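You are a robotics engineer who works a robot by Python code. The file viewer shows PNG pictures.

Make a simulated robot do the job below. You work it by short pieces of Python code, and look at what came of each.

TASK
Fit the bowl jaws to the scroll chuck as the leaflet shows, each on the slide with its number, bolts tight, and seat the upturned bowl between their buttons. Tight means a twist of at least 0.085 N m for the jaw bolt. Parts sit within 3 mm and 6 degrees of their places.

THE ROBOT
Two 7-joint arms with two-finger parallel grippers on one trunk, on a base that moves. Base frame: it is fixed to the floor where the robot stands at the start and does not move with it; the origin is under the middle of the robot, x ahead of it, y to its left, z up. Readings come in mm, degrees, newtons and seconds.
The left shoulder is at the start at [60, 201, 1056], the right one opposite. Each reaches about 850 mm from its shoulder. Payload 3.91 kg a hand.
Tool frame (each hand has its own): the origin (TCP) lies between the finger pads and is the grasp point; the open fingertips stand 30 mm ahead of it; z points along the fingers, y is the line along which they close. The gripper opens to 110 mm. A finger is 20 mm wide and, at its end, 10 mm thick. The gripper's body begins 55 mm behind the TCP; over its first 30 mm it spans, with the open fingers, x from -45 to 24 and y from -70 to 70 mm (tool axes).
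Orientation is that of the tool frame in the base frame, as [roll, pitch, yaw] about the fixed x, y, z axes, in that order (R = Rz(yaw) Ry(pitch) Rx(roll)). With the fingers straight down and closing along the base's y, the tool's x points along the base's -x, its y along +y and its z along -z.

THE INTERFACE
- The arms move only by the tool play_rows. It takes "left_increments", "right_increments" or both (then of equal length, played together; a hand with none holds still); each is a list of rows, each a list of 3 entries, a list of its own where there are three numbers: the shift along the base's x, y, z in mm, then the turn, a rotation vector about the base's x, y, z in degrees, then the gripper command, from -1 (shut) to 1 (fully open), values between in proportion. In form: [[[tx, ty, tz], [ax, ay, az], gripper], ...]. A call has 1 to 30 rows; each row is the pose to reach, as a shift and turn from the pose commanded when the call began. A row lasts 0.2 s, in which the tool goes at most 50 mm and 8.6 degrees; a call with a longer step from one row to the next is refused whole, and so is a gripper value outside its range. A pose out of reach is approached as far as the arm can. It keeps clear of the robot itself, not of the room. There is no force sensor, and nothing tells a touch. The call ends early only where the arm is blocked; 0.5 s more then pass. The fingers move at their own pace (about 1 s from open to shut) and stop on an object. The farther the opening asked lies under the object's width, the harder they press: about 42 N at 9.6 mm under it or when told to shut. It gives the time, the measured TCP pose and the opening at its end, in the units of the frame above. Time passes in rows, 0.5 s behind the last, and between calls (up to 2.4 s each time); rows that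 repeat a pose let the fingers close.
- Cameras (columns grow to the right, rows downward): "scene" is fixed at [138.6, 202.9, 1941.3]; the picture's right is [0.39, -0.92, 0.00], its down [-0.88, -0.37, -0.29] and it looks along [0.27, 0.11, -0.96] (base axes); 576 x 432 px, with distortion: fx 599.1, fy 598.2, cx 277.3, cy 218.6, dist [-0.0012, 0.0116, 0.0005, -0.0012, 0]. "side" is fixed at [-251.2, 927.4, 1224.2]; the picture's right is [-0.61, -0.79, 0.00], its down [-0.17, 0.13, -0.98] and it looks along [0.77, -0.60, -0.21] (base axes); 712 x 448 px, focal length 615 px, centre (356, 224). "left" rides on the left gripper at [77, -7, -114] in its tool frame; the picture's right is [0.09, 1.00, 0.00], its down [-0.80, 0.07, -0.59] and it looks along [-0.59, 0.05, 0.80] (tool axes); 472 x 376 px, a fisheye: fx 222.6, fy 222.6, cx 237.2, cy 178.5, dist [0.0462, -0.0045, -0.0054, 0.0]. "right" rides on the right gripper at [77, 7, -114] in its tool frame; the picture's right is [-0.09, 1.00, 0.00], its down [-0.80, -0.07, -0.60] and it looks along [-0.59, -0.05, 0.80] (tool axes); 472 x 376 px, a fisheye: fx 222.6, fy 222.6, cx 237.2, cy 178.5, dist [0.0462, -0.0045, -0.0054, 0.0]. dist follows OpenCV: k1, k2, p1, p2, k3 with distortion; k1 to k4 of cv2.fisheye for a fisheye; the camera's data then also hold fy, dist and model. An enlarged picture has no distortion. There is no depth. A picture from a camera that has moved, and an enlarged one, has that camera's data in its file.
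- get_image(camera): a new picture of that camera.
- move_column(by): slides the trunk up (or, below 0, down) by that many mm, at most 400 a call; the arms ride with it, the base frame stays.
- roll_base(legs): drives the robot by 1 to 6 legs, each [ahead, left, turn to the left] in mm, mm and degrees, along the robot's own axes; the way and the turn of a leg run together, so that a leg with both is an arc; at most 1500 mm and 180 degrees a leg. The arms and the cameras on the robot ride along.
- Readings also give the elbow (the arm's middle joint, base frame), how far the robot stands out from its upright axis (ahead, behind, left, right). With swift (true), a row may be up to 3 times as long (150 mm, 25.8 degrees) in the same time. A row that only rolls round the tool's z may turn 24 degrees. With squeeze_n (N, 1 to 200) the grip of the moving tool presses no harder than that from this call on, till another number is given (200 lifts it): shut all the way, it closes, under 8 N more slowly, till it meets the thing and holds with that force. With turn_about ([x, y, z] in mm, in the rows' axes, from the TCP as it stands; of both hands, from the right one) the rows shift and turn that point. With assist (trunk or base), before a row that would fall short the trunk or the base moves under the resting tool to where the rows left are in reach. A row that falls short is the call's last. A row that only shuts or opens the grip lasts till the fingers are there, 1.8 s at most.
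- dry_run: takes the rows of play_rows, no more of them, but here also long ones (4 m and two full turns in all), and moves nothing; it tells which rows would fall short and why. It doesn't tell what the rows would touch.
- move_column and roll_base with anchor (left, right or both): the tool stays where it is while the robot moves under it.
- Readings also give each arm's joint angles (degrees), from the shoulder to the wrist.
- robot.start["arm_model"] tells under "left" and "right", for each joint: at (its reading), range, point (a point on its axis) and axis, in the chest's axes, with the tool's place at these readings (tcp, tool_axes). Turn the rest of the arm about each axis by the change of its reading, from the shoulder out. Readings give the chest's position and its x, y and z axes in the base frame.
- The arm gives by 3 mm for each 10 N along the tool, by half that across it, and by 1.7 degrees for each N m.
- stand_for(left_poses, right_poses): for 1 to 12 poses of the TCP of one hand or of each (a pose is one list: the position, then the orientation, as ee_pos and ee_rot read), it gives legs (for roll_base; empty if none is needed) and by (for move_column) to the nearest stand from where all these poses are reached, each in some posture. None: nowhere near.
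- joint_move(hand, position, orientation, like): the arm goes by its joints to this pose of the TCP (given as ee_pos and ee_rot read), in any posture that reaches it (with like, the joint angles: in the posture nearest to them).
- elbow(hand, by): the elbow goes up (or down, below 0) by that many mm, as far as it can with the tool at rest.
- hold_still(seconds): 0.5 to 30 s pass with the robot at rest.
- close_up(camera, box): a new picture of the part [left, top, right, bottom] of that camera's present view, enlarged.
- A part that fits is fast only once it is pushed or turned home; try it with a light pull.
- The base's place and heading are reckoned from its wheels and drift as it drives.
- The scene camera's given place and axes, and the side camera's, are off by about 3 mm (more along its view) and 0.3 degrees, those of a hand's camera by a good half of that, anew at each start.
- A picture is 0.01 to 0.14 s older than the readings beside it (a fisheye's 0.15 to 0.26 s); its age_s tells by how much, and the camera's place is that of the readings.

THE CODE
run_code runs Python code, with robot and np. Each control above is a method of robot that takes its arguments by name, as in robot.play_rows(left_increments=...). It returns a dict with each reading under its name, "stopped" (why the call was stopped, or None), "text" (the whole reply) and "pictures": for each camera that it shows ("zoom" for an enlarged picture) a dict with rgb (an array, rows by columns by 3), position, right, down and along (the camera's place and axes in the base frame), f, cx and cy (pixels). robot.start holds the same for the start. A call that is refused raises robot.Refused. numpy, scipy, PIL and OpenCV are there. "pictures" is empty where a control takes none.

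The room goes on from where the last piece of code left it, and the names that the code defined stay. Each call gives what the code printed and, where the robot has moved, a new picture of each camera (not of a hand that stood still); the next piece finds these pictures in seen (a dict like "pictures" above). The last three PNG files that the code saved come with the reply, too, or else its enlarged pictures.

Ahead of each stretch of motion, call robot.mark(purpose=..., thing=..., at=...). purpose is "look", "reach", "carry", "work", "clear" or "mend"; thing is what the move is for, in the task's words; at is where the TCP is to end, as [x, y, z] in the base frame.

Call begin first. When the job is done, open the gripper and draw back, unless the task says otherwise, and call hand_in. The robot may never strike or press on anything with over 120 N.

Request:
begin()

```text
The code runs in /workdir/runs/start0.
time: 0.0
left_ee_pos: [304.9, 324.7, 1209.1]
left_ee_rot: [180.0, 0.1, -180.0]
left_finger_gap: 110.0
left_joint angles: [1.9, -11.0, 2.8, 92.3, -19.7, 98.5, -2.1]
left_elbow: [-2.9, 312.1, 1367.6]
right_ee_pos: [308.5, 12.4, 1212.9]
right_ee_rot: [180.0, -0.1, 180.0]
right_finger_gap: 110.1
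right_joint angles: [-59.5, 17.6, -9.0, 82.8, -9.9, 95.4, 51.0]
right_elbow: [112.8, -228.2, 1388.2]
trunk travel left (down, up): [-500.0, 90.0]
robot x, y, heading: [-0.5, 0.3, 0.1]
stands out: [361.0, 287.0, 395.0, 302.0]
chest position: [1.3, 1.2, 1056.0]
chest axes: [[1.0, 0.0, -0.0008], [0.0, 1.0, -0.0007], [0.0008, 0.0007, 1.0]]
at 0 s; pictures: scene, right, left, side
```

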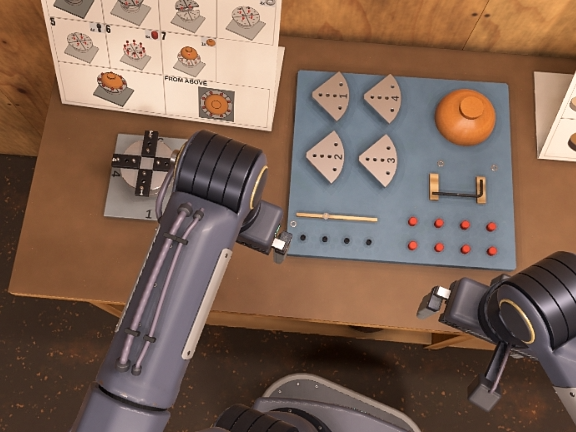

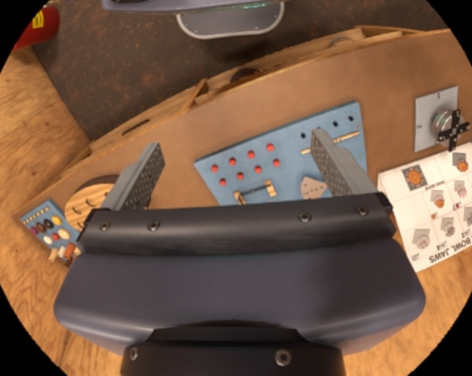

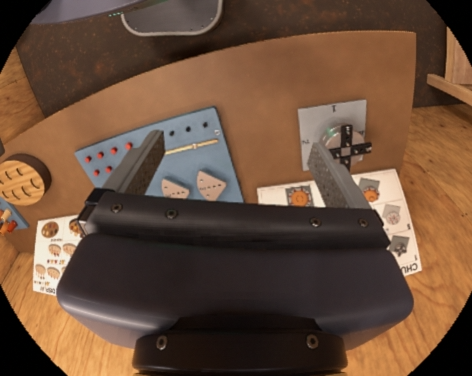

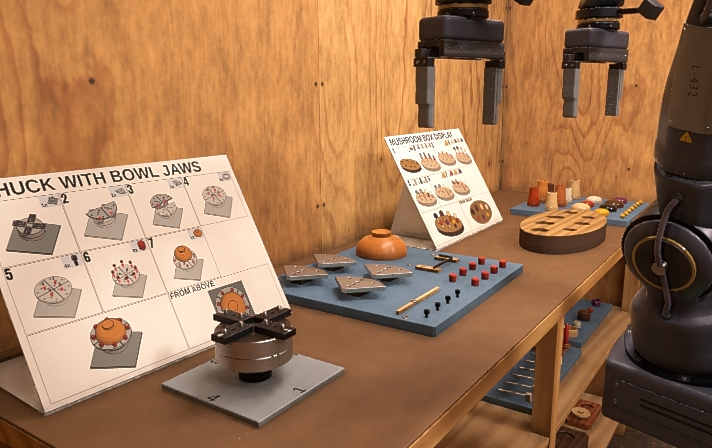

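```python
from PIL import Image
import cv2
def save(img,name,scale=1):
    im=Image.fromarray(np.asarray(img).astype(np.uint8))
    if scale!=1: im=im.resize((int(im.width*scale),int(im.height*scale)),Image.LANCZOS)
    im.save(name)
r=robot.close_up(camera="side",box=[0,150,290,420])
print(r.keys()); z=r['pictures']['zoom']; print({k:(v if k!='rgb' else v.shape) for k,v in z.items()})
save(z['rgb'],'a.png')
print(robot.start['arm_model'])
print(robot.start.keys())
print({k:(v if k!='rgb' else v.shape) for k,v in robot.start['pictures']['left'].items()})
```

```text
dict_keys(['stopped', 'text', '1.66 times; it has an f, cx and cy of its own', 'pictures'])
{'position': array([-251.2,  927.4, 1224.2]), 'right': array([-0.6138, -0.7895,  0.    ]), 'down': array([-0.1672,  0.13  , -0.9773]), 'along': array([ 0.7715, -0.5999, -0.2119]), 'f': 1021.2, 'cx': 590.7, 'cy': 122.8, 'age_s': 0.104, 'rgb': (448, 712, 3)}
{'left': {'at': [1.88, -11.0, 2.81, 92.27, -19.74, 98.51, -2.1], 'range': [[-129.0, 129.0], [-84.0, 118.0], [-147.0, 147.0], [2.0, 152.0], [-164.0, 164.0], [-115.0, 115.0], [-172.0, 172.0]], 'point': [[59.2, 145.6, -150.8], [59.1, 200.7, 0.4], [39.7, 234.1, 94.1], [-5.6, 312.2, 312.8], [93.1, 315.8, 327.7], [302.7, 323.5, 359.3], [302.8, 323.6, 289.3]], 'axis': [[-0.0008, 0.3422, 0.9396], [-0.0325, 0.9391, -0.3421], [0.1914, -0.3301, -0.9244], [0.0157, 0.9427, -0.3334], [-0.9882, -0.0362, -0.1488], [-0.0367, 0.9993, 0.0007], [-0.0009, -0.0007, 1.0]], 'slides': [False, False, False, False, False, False, False], 'tcp': [302.9, 323.7, 154.3], 'tool_axes': [[-1.0, 0.0, -0.0009], [0.0, 1.0, 0.0008], [0.0009, 0.0007, -1.0]]}, 'right': {'at': [-59.48, 17.6, -8.95, 82.8, -9.92, 95.4, 50.99], 'range': [[-129.0, 129.0], [-84.0, 118.0], [-147.0, 147.0], [2.0, 152.0], [-164.0,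 164.0], [-115.0, 115.0], [-172.0, 172.0]], 'point': [[59.2, -146.9, -151.0], [59.1, -202.2, 0.1], [74.6, -210.6, 100.0], [110.7, -230.2, 333.0], [173.3, -153.0, 342.5], [306.2, 11.2, 362.7], [306.3, 11.2, 292.7]], 'axis': [[0.0008, 0.3436, -0.9391], [-0.8616, 0.4769, 0.1737], [0.1527, -0.0829, 0.9848], [-0.7758, 0.6073, 0.1714], [0.6266, 0.7735, 0.0953], [-0.7771, 0.6294, 0.0], [0.0007, 0.0009, -1.0]], 'slides': [False, False, False, False, False, False, False], 'tcp': [306.4, 11.3, 157.7], 'tool_axes': [[-1.0, -0.0001, -0.0007], [-0.0001, 1.0, 0.0009], [0.0007, 0.0009, -1.0]]}}
dict_keys(['stopped', 'text', 'time', 'left_ee_pos', 'left_ee_rot', 'left_finger_gap', 'left_joint angles', 'left_elbow', 'right_ee_pos', 'right_ee_rot', 'right_finger_gap', 'right_joint angles', 'right_elbow', 'trunk travel left (down, up)', 'robot x, y, heading', 'stands out', 'chest position', 'chest axes', 'pictures', 'arm_model'])
{'position': array([ 229.2,  319.8, 1323.8]), 'right': array([-8.830e-02,  9.961e-01, -9.000e-04]), 'down': array([0.8012, 0.0715, 0.5942]), 'along': array([ 0.5919,  0.0517, -0.8043]), 'f': 222.6, 'cx': 237.2, 'cy': 178.5, 'fy': 222.6, 'dist': array([ 0.0462, -0.0045, -0.0054,  0.    ]), 'model': 'fisheye', 'age_s': 0.209, 'rgb': (376, 472, 3)}
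at 0 s; pictures: a.png
```

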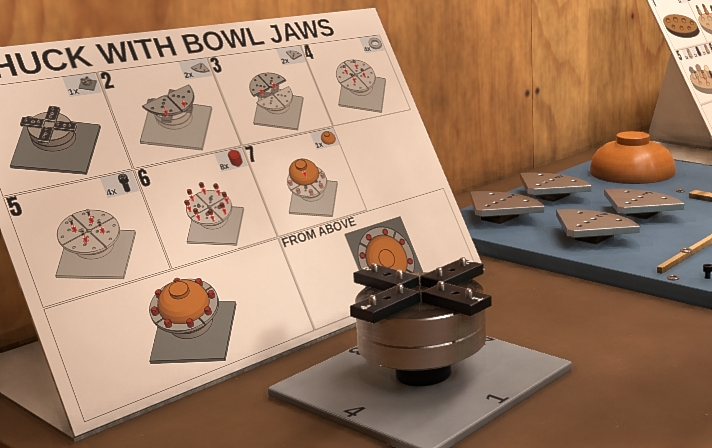

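```python
def zoom(cam,box,name=None,scale=1):
    r=robot.close_up(camera=cam,box=box); z=r['pictures']['zoom']
    if name: save(z['rgb'],name,scale)
    return z
zoom('side',[0,180,130,262],'a.png',1.5)
zoom('side',[120,165,250,247],'b.png',1.5)
zoom('side',[0,245,150,339],'c.png',1.5)
```

```text
at 0 s; pictures: a.png, b.png, c.png
```

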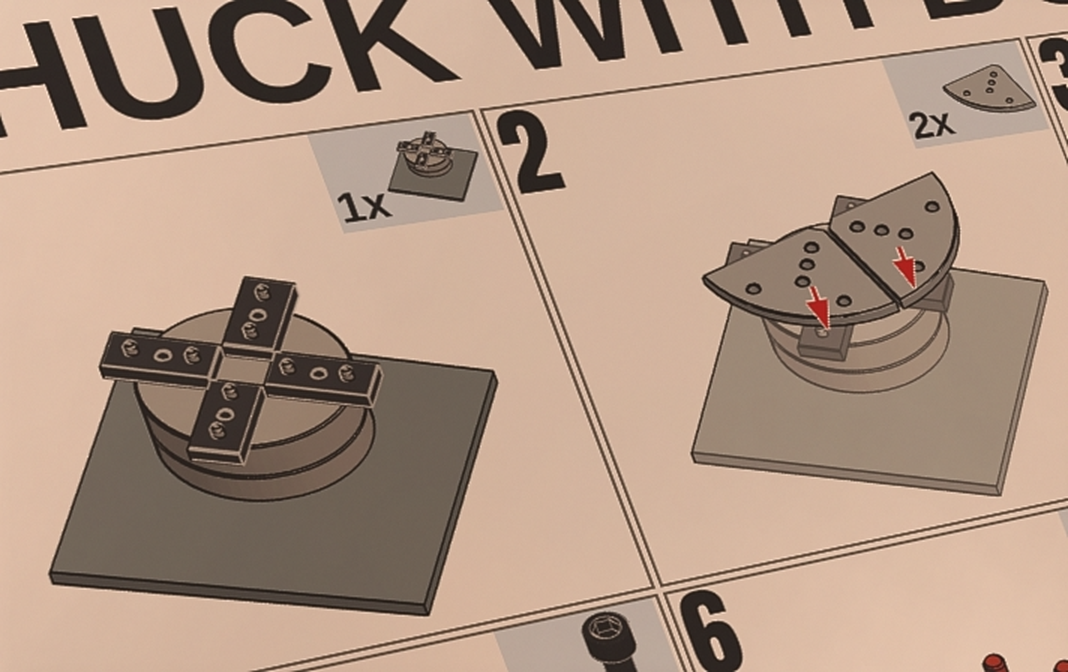

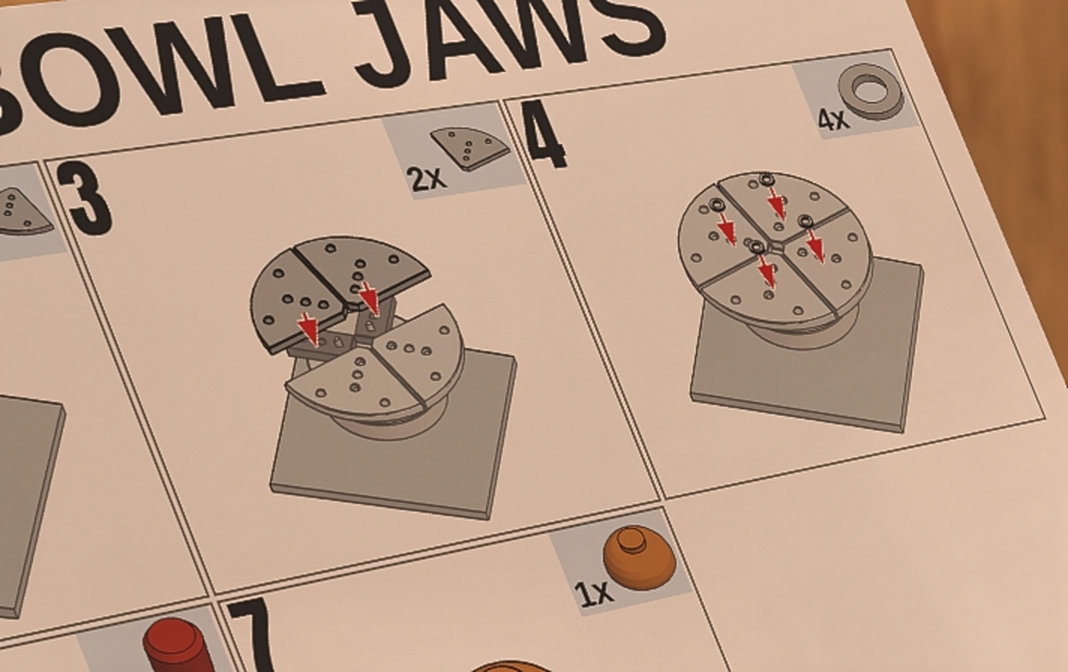

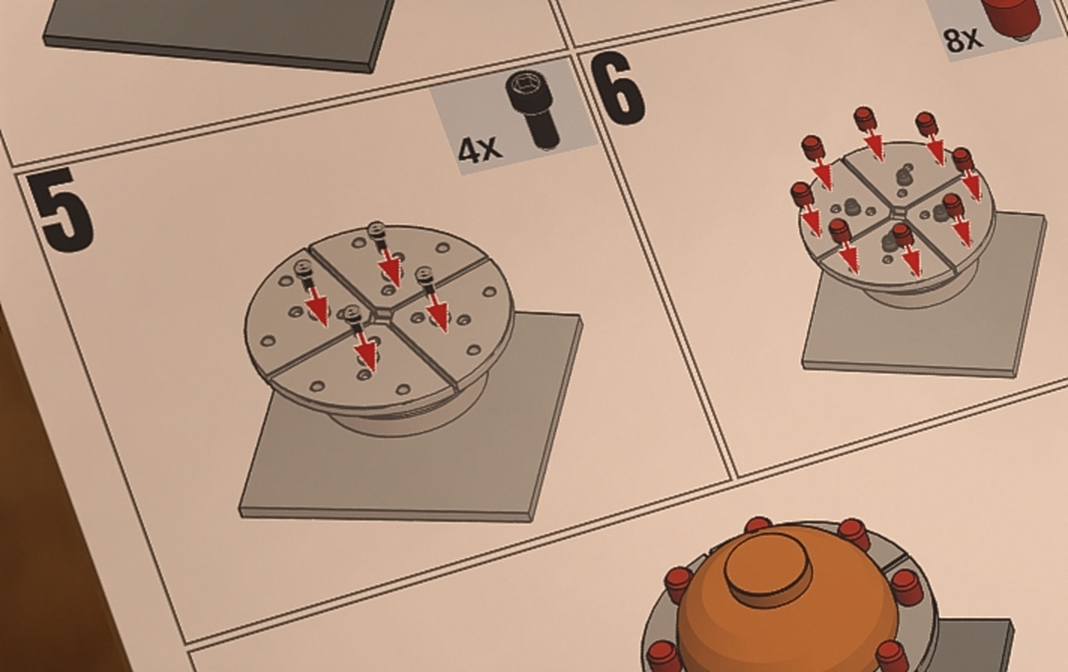

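```python
zoom('side',[100,220,220,296],'a.png',1.5)
zoom('side',[60,300,180,376],'b.png',1.5)
zoom('scene',[170,60,266,132],'c.png',1.5)
```

```text
at 0 s; pictures: a.png, b.png, c.png
```

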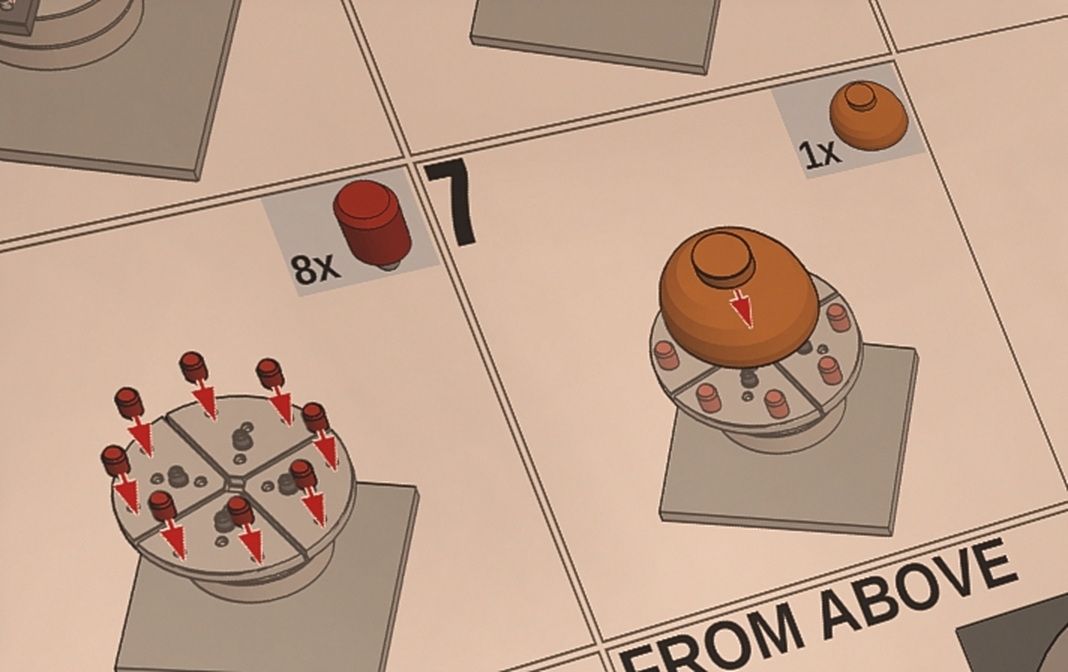

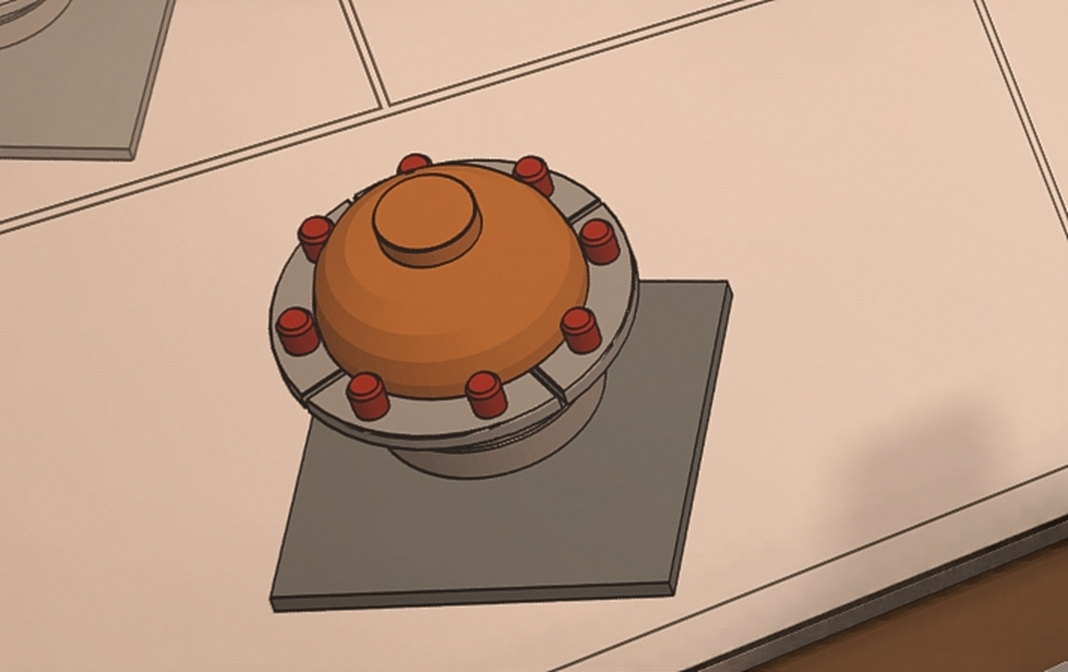

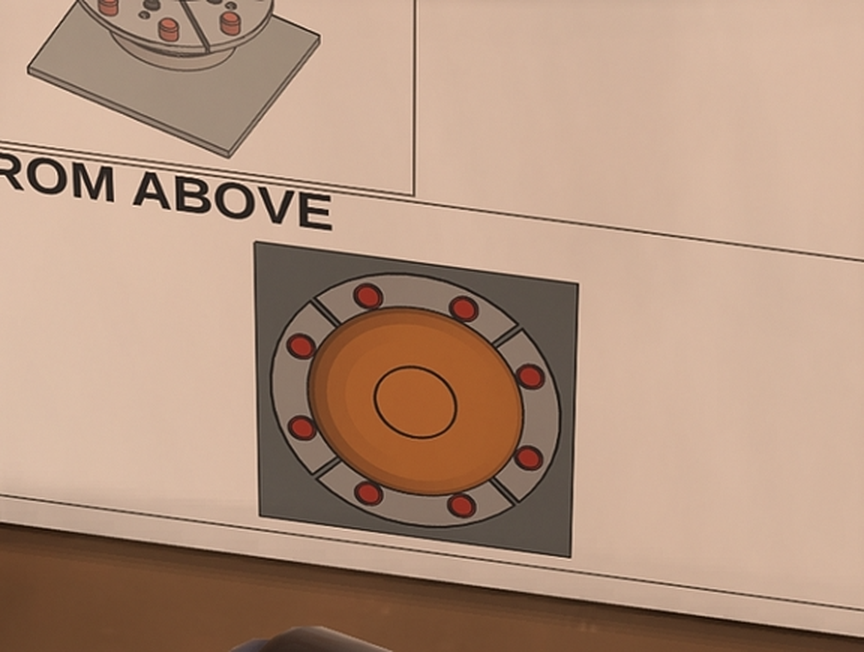

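```python
zoom('scene',[285,60,430,195],'a.png',1.7)
zoom('scene',[280,185,400,275],'b.png',1.7)
zoom('scene',[400,150,520,270],'c.png',1.7)
```

```text
at 0 s; pictures: a.png, b.png, c.png
```

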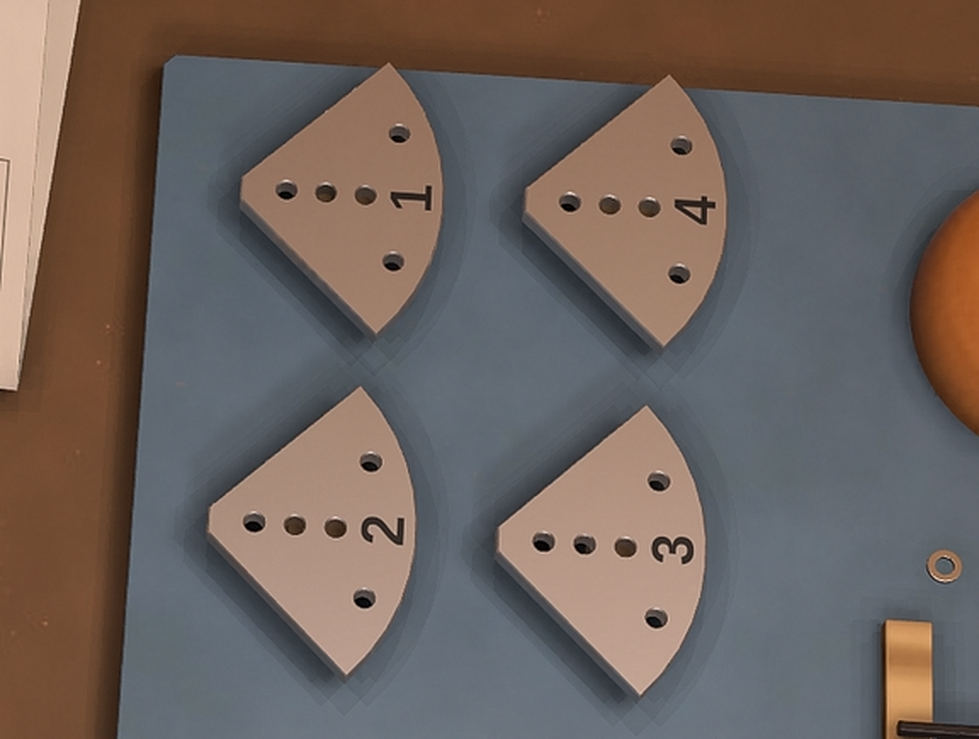

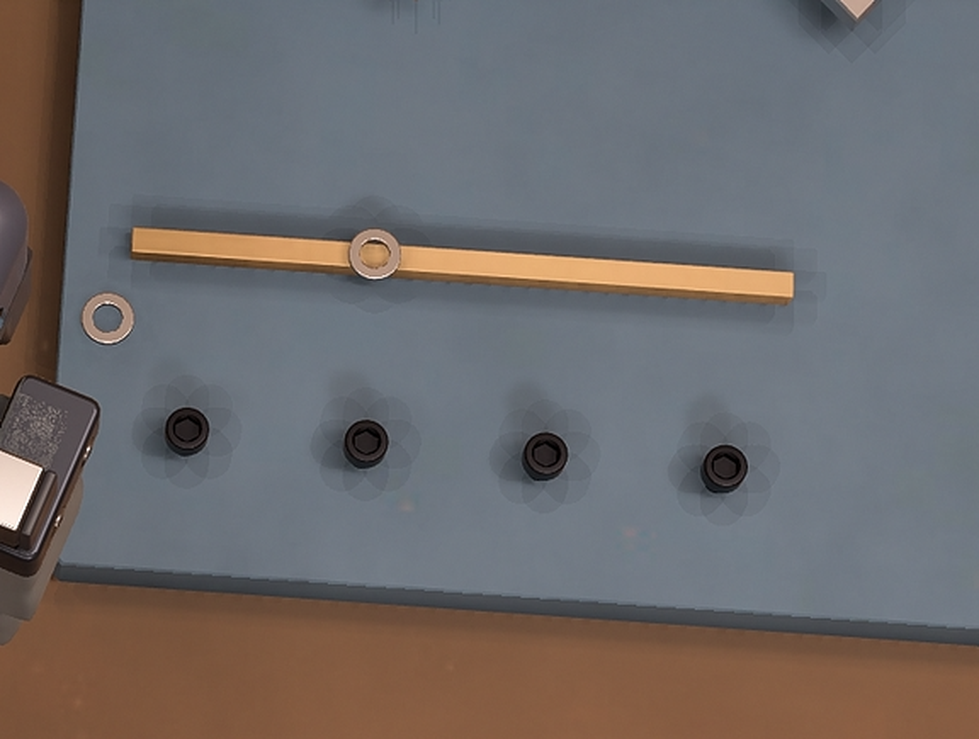

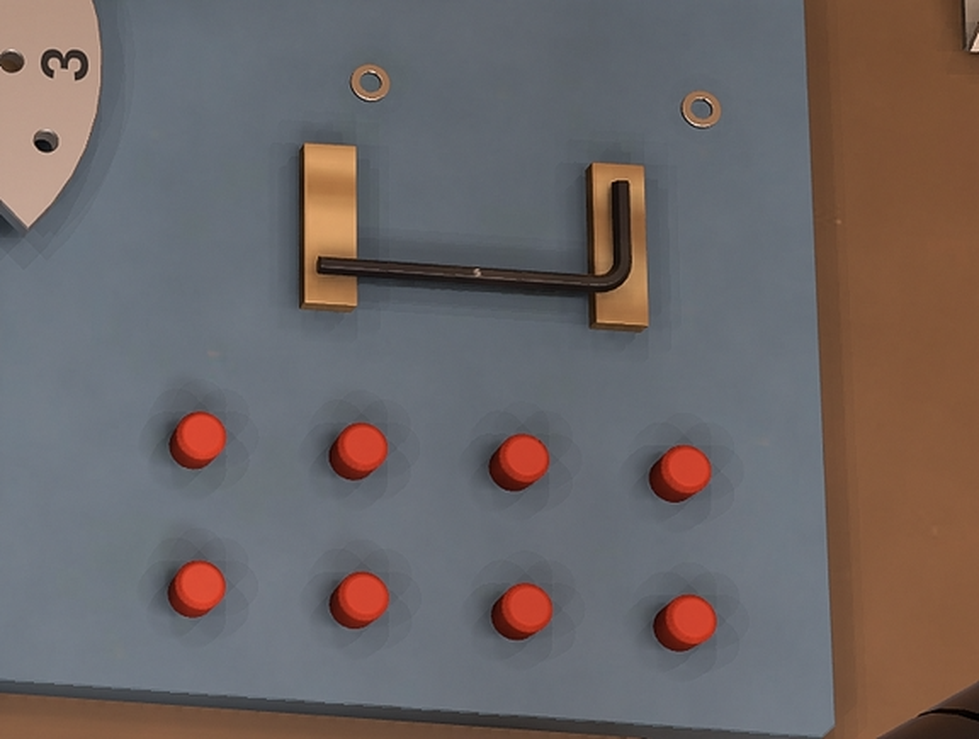

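```python
zoom('side',[190,290,310,390],'a.png',1.7)
zoom('side',[380,270,500,346],'b.png',1.7)
zoom('scene',[95,120,191,225],'c.png',1.7)
```

```text
at 0 s; pictures: a.png, b.png, c.png
```

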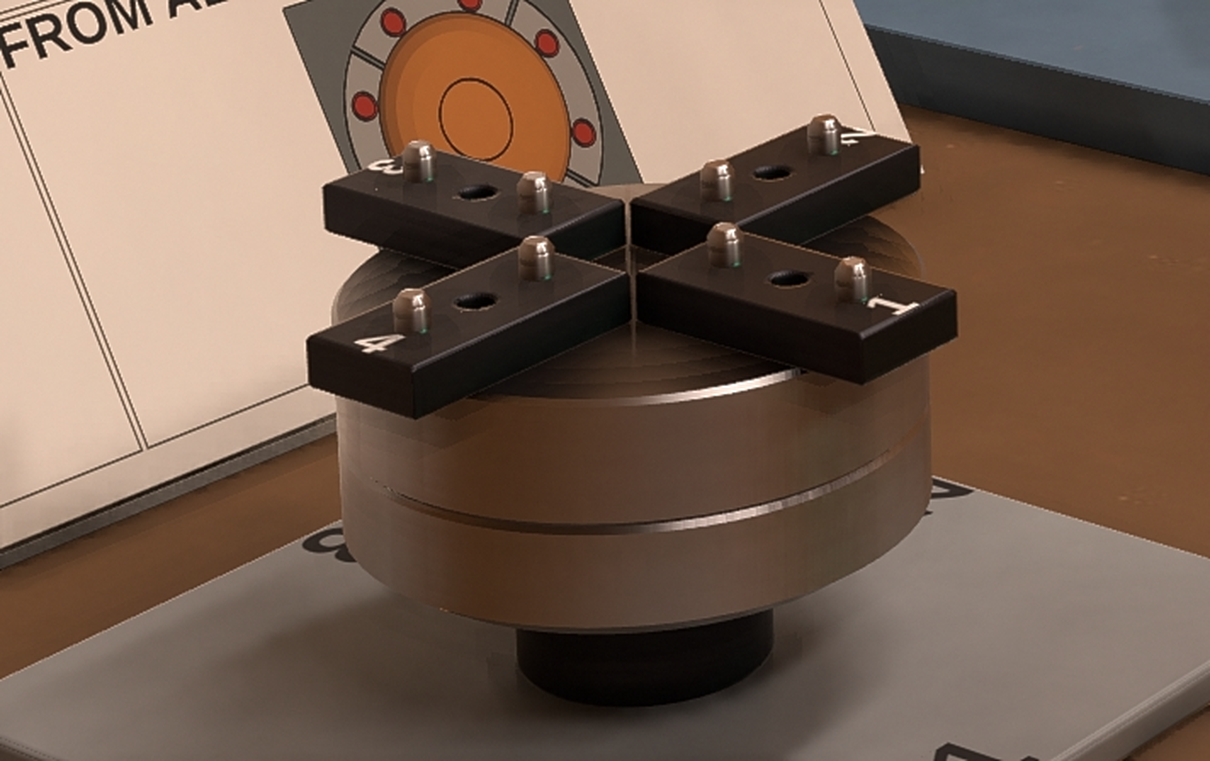

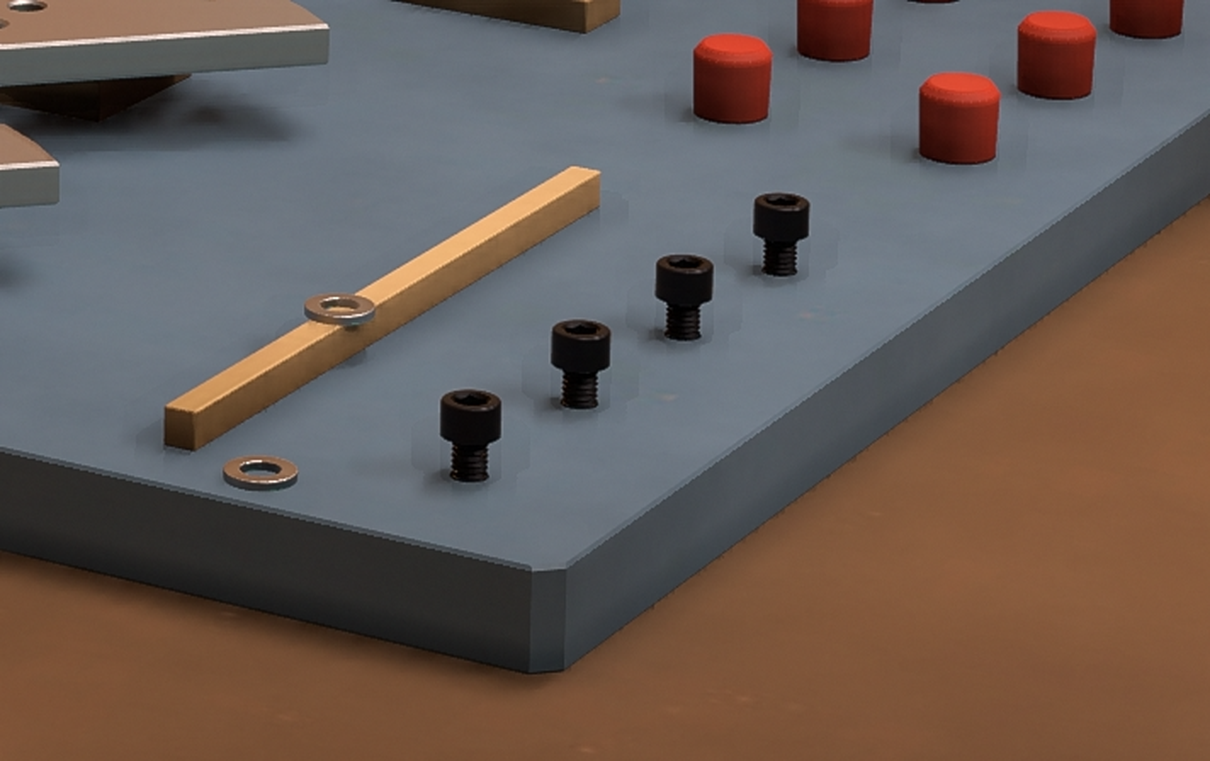

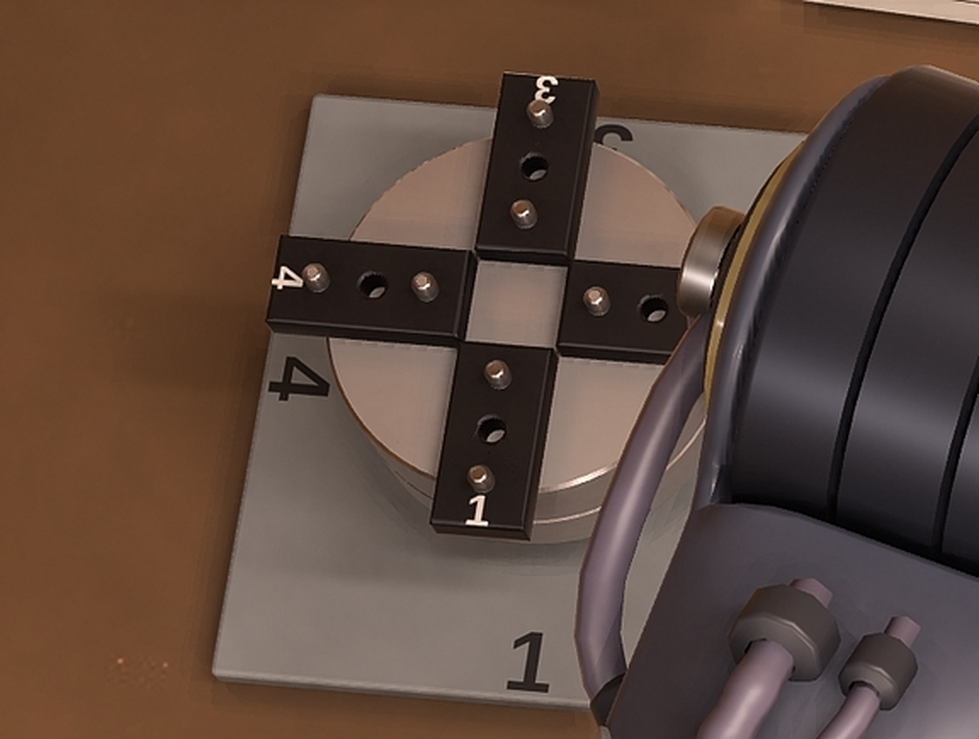

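```python
from scipy.spatial.transform import Rotation as Rot
from scipy.optimize import least_squares
import pickle
np.set_printoptions(precision=2,suppress=True,linewidth=150)
def camR(c):
    R=np.array([c['right'],c['down'],c['along']],float)
    U,S,Vt=np.linalg.svd(R); return U@Vt
def ray(c,uv):
    u,v=uv
    fy=c.get('fy',c['f'])
    if c.get('model')=='fisheye':
        K=np.array([[c['f'],0,c['cx']],[0,fy,c['cy']],[0,0,1.]])
        p=cv2.fisheye.undistortPoints(np.array([[[u,v]]],float),K,np.array(c['dist'],float))[0,0]
    elif 'dist' in c and c['dist'] is not None:
        K=np.array([[c['f'],0,c['cx']],[0,fy,c['cy']],[0,0,1.]])
        p=cv2.undistortPoints(np.array([[[u,v]]],float),K,np.array(c['dist'],float))[0,0]
    else: p=[(u-c['cx'])/c['f'],(v-c['cy'])/fy]
    d=camR(c).T@np.array([p[0],p[1],1.]); return np.array(c['position'],float),d/np.linalg.norm(d)
def proj(c,P):
    P=np.atleast_2d(np.array(P,float)); q=(P-c['position'])@camR(c).T
    fy=c.get('fy',c['f'])
    K=np.array([[c['f'],0,c['cx']],[0,fy,c['cy']],[0,0,1.]])
    if c.get('model')=='fisheye':
        r=np.hypot(q[:,0],q[:,1]); th=np.arctan2(r,q[:,2]); k=c['dist']
        td=th*(1+k[0]*th**2+k[1]*th**4+k[2]*th**6+k[3]*th**8)
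        o=np.stack([c['f']*td*q[:,0]/r+c['cx'],fy*td*q[:,1]/r+c['cy']],1)
    elif 'dist' in c and c['dist'] is not None:
        o=cv2.projectPoints(q,np.zeros(3),np.zeros(3),K,np.array(c['dist'],float))[0][:,0]
    else: o=np.stack([c['f']*q[:,0]/q[:,2]+c['cx'],fy*q[:,1]/q[:,2]+c['cy']],1)
    return o if len(o)>1 else o[0]
def onz(c,uv,z):
    o,d=ray(c,uv); return o+d*(z-o[2])/d[2]
def tri(obs):
    A=np.zeros((3,3));b=np.zeros(3);rs=[]
    for c,uv in obs:
        o,d=ray(c,uv);M=np.eye(3)-np.outer(d,d);A+=M;b+=M@o;rs.append((M,o))
    P=np.linalg.solve(A,b); return P,[round(float(np.linalg.norm(M@(P-o))),2) for M,o in rs]
Z={}
Z['sd_ch']=zoom('side',[195,295,313,369],'a.png',2)
Z['sc_ch']=zoom('scene',[100,125,196,197],'b.png',2)
Z['sd_jaws']=zoom('side',[275,235,415,323],'c.png',2)
for k in Z: print(k,{kk:(v if kk!='rgb' else v.shape) for kk,v in Z[k].items()})
print({kk:(v if kk!='rgb' else v.shape) for kk,v in robot.start['pictures']['scene'].items()})
```

```text
sd_ch {'position': array([-251.2,  927.4, 1224.2]), 'right': array([-0.61, -0.79,  0.  ]), 'down': array([-0.17,  0.13, -0.98]), 'along': array([ 0.77, -0.6 , -0.21]), 'f': 3713.5, 'cx': 971.5, 'cy': -427.7, 'age_s': 0.104, 'rgb': (448, 712, 3)}
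sc_ch {'position': array([ 138.6,  202.9, 1941.3]), 'right': array([ 0.39, -0.92,  0.  ]), 'down': array([-0.88, -0.37, -0.29]), 'along': array([ 0.27,  0.11, -0.96]), 'f': 3599.1, 'cx': 1064.2, 'cy': 563.8, 'age_s': 0.078, 'rgb': (435, 576, 3)}
sd_jaws {'position': array([-251.2,  927.4, 1224.2]), 'right': array([-0.61, -0.79,  0.  ]), 'down': array([-0.17,  0.13, -0.98]), 'along': array([ 0.77, -0.6 , -0.21]), 'f': 3129.9, 'cx': 411.9, 'cy': -55.7, 'age_s': 0.104, 'rgb': (448, 712, 3)}
{'position': array([ 138.6,  202.9, 1941.3]), 'right': array([ 0.39, -0.92,  0.  ]), 'down': array([-0.88, -0.37, -0.29]), 'along': array([ 0.27,  0.11, -0.96]), 'f': 599.1, 'cx': 277.3, 'cy': 218.6, 'fy': 598.2, 'dist': array([-0.  ,  0.01,  0.  , -0.  ,  0.  ]), 'model': 'radial', 'age_s': 0.078, 'rgb': (432, 576, 3)}
at 0 s; pictures: a.png, b.png, c.png
```

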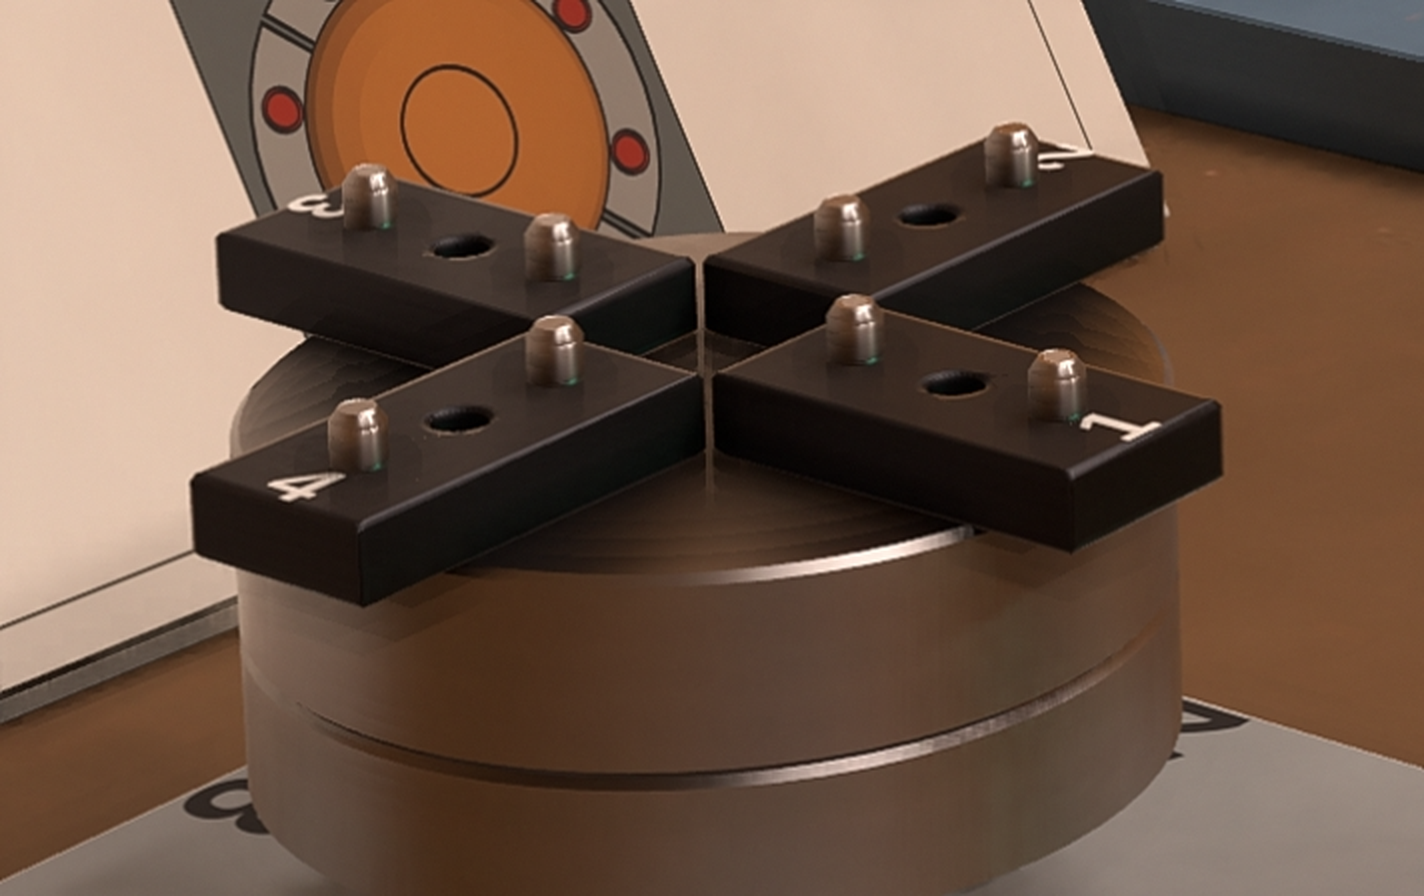

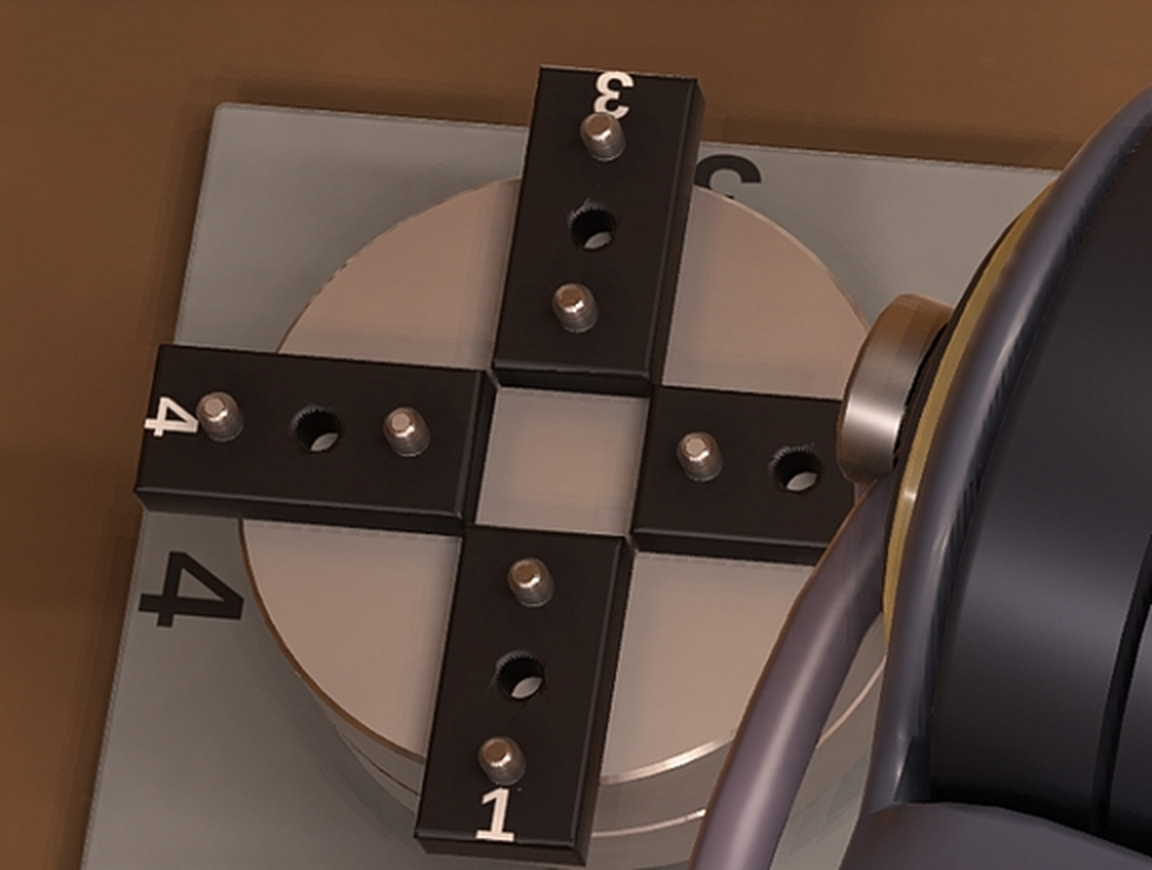

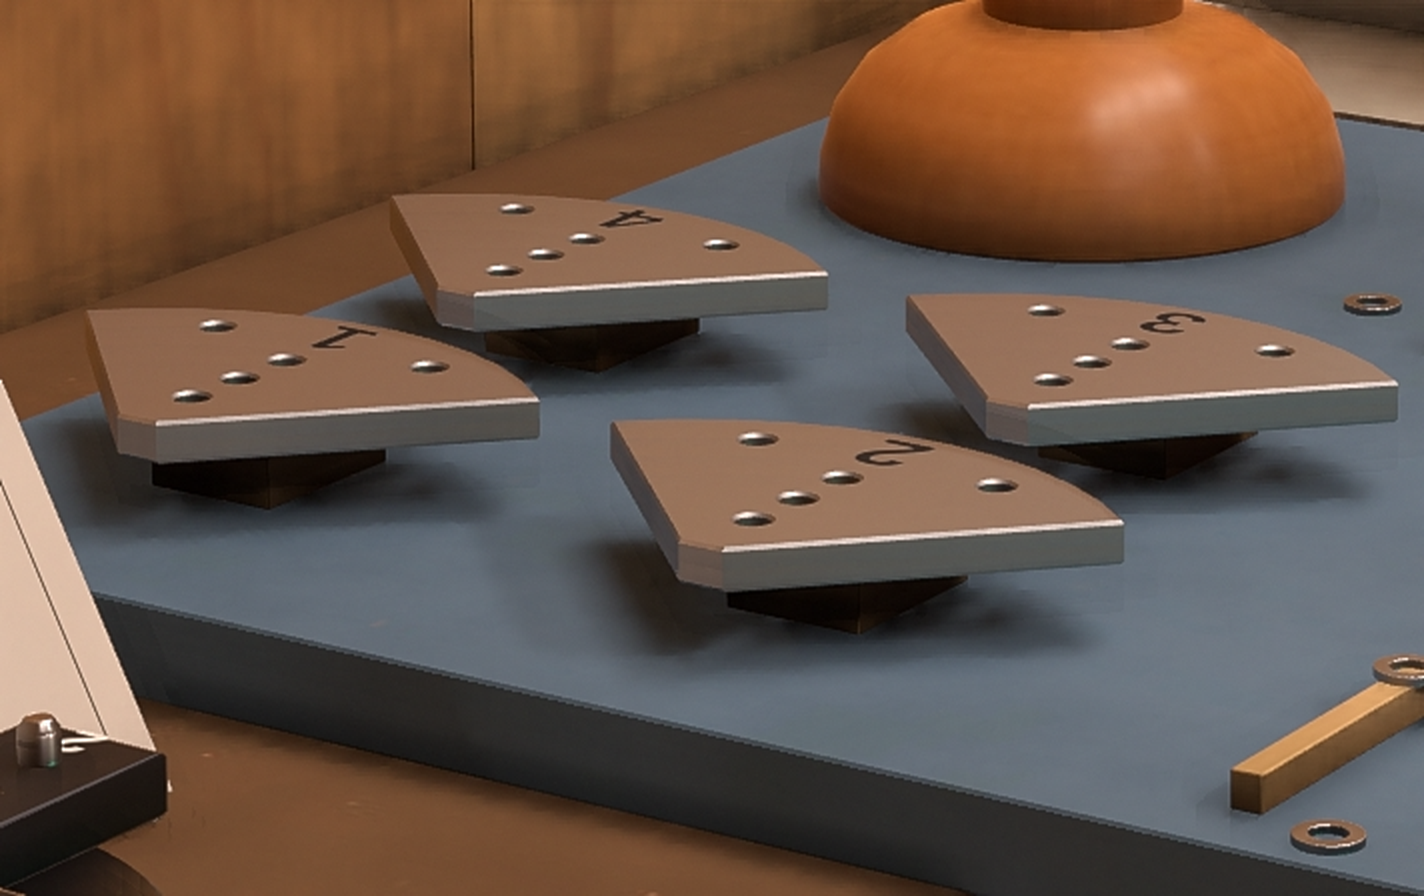

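```python
def S(p,s=2): return ((p[0]+.5)/s-.5,(p[1]+.5)/s-.5)
pins_sd={'1o':(1056,356),'1i':(853,302),'2i':(839,201),'2o':(1010,130),'3i':(551,220),'3o':(368,170),'4i':(553,322),'4o':(356,406),'1h':(954,383),'2h':(928,214),'3h':(462,246),'4h':(458,418)}
pins_sc={'1o':(498,755),'1i':(527,576),'2i':(696,449),'3i':(572,300),'3o':(599,128),'4i':(402,425),'4o':(215,409),'1h':(519,675),'2h':(795,468),'3h':(591,228),'4h':(316,428)}
CH={}
for k in pins_sc:
    P,e=tri([(Z['sd_ch'],S(pins_sd[k])),(Z['sc_ch'],S(pins_sc[k]))]);CH[k]=P;print(k,P,e)
Z['sc_j14']=zoom('scene',[308,62,408,137],'a.png',2)
Z['sc_j23']=zoom('scene',[302,122,402,197],'b.png',2)
Z['sd_tray']=zoom('side',[395,235,515,311],'c.png',2)
```

```text
1o [376.83 560.85 942.56] [5.22, 5.22]
1i [403.81 569.4  942.38] [5.36, 5.36]
2i [431.79 555.23 942.21] [5.41, 5.41]
3i [446.22 582.74 942.23] [5.61, 5.61]
3o [473.07 591.33 942.25] [5.77, 5.77]
4i [418.17 597.06 942.51] [5.58, 5.58]
4o [409.61 623.76 942.59] [5.72, 5.72]
1h [390.57 565.44 936.61] [5.6, 5.6]
2h [436.23 542.02 936.5 ] [5.71, 5.71]
3h [459.52 587.23 936.51] [5.96, 5.96]
4h [414.13 610.67 936.72] [5.99, 5.99]
at 0 s; pictures: a.png, b.png, c.png
```

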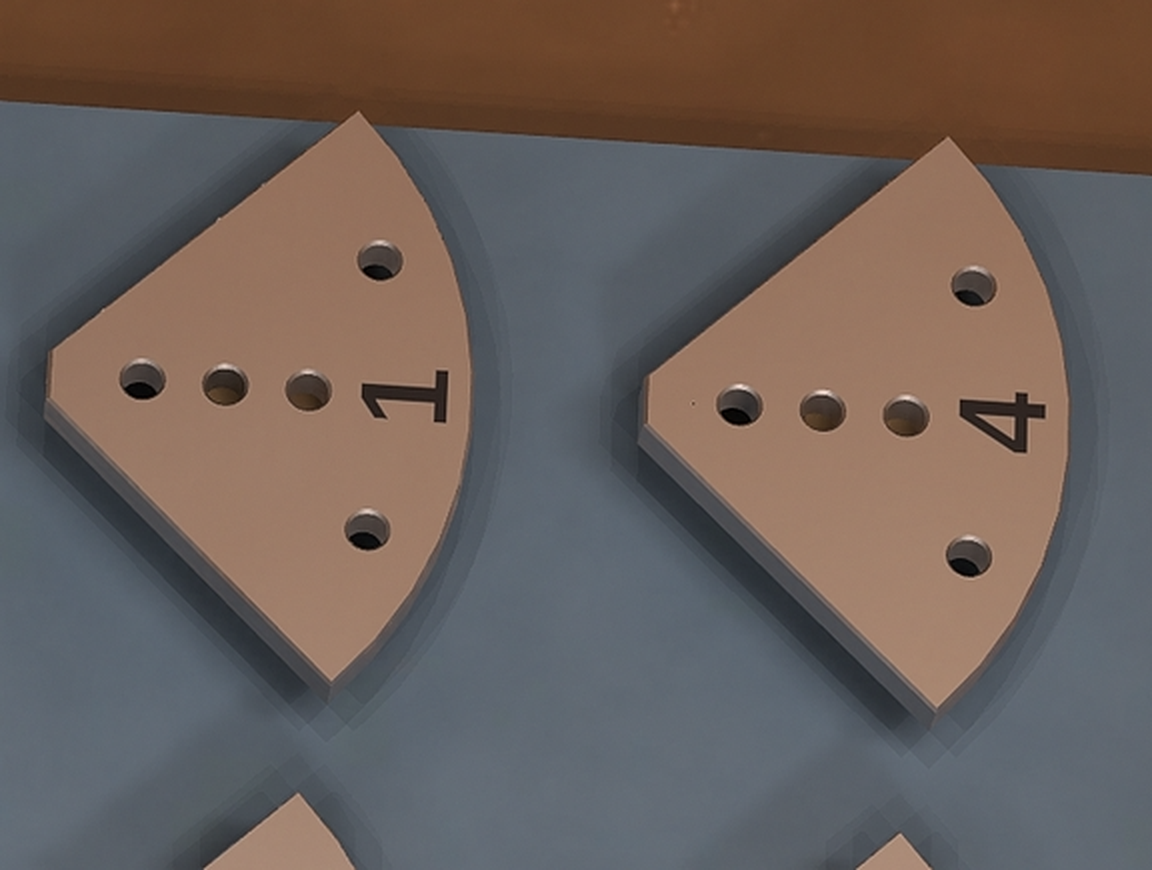

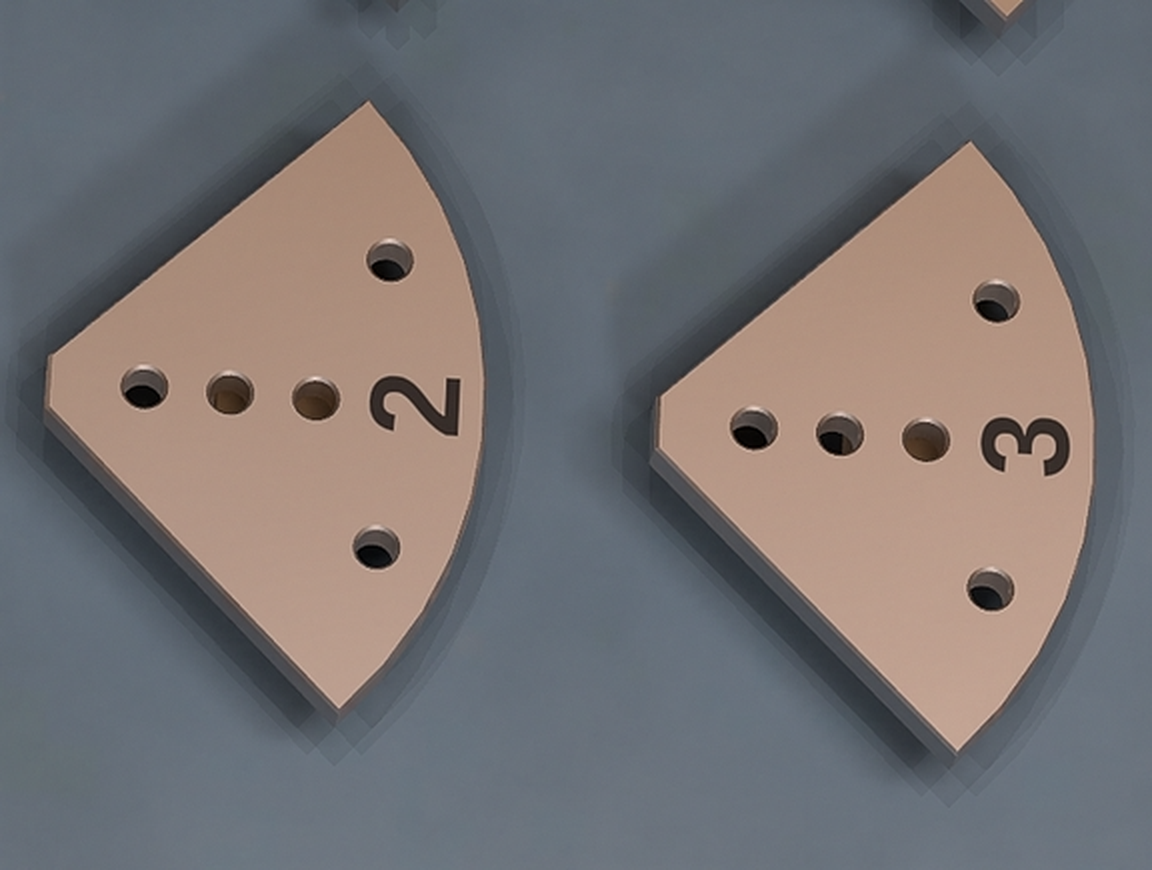

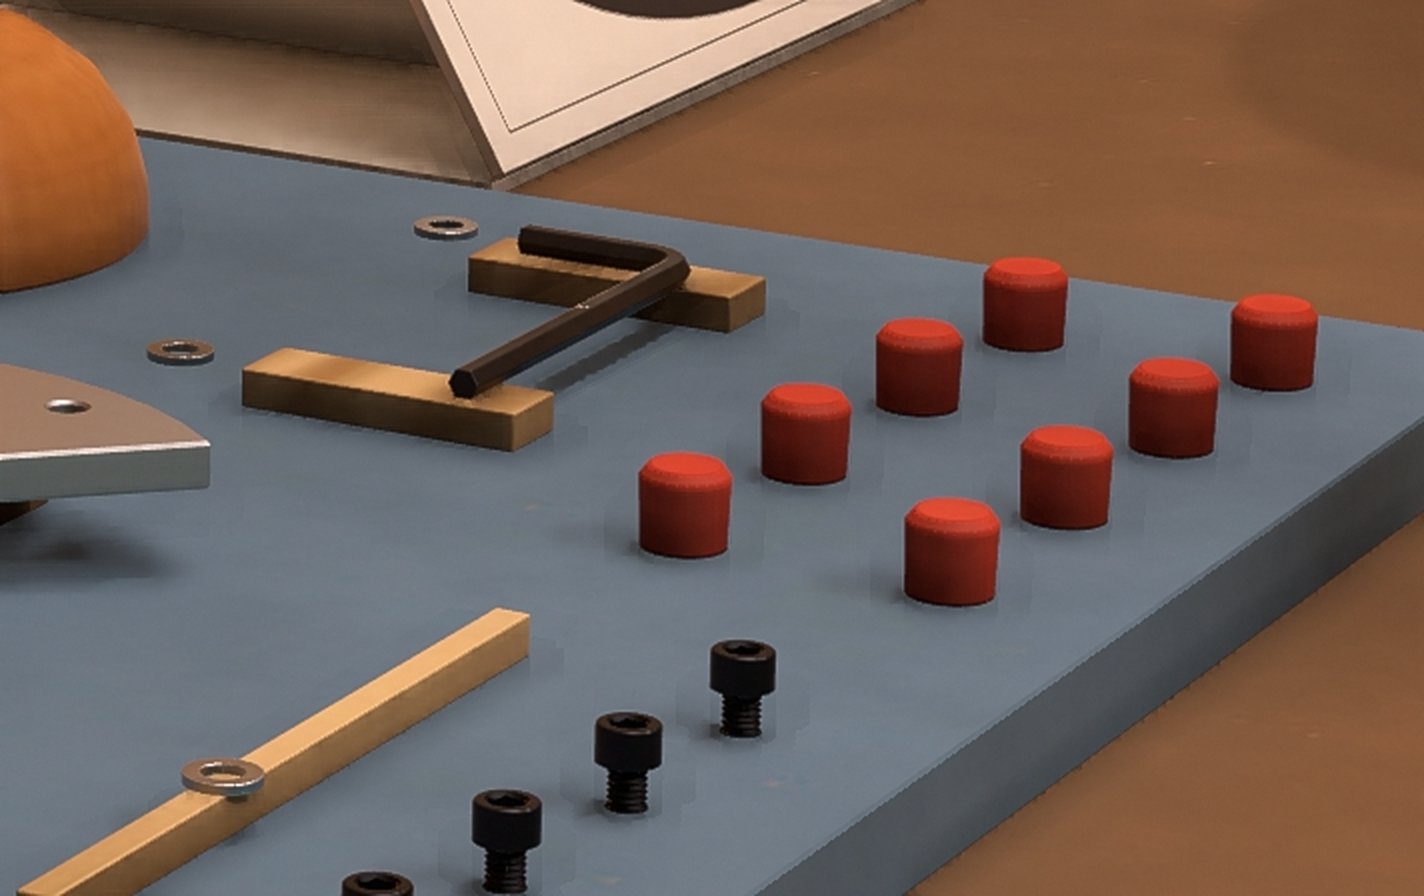

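```python
Z['L0_ch']=zoom('left',[305,95,385,175],'a.png',2)
Z['L0_j']=zoom('left',[155,105,245,205],'b.png',2)
Z['sd_f0']=zoom('side',[405,10,525,135],'c.png',2)
for k in ['L0_ch','L0_j']: print(k,{kk:(v if kk!='rgb' else v.shape) for kk,v in Z[k].items()})
```

```text
L0_ch {'position': array([ 229.2,  319.8, 1323.8]), 'right': array([-0.09,  1.  , -0.  ]), 'down': array([0.8 , 0.07, 0.59]), 'along': array([ 0.59,  0.05, -0.8 ]), 'f': 962.4, 'cx': -301.6, 'cy': 462.1, 'age_s': 0.209, 'rgb': (472, 472, 3)}
L0_j {'position': array([ 229.2,  319.8, 1323.8]), 'right': array([-0.09,  1.  , -0.  ]), 'down': array([0.8 , 0.07, 0.59]), 'along': array([ 0.59,  0.05, -0.8 ]), 'f': 982.8, 'cx': 413.6, 'cy': 349.2, 'age_s': 0.209, 'rgb': (472, 472, 3)}
at 0 s; pictures: a.png, b.png, c.png
```

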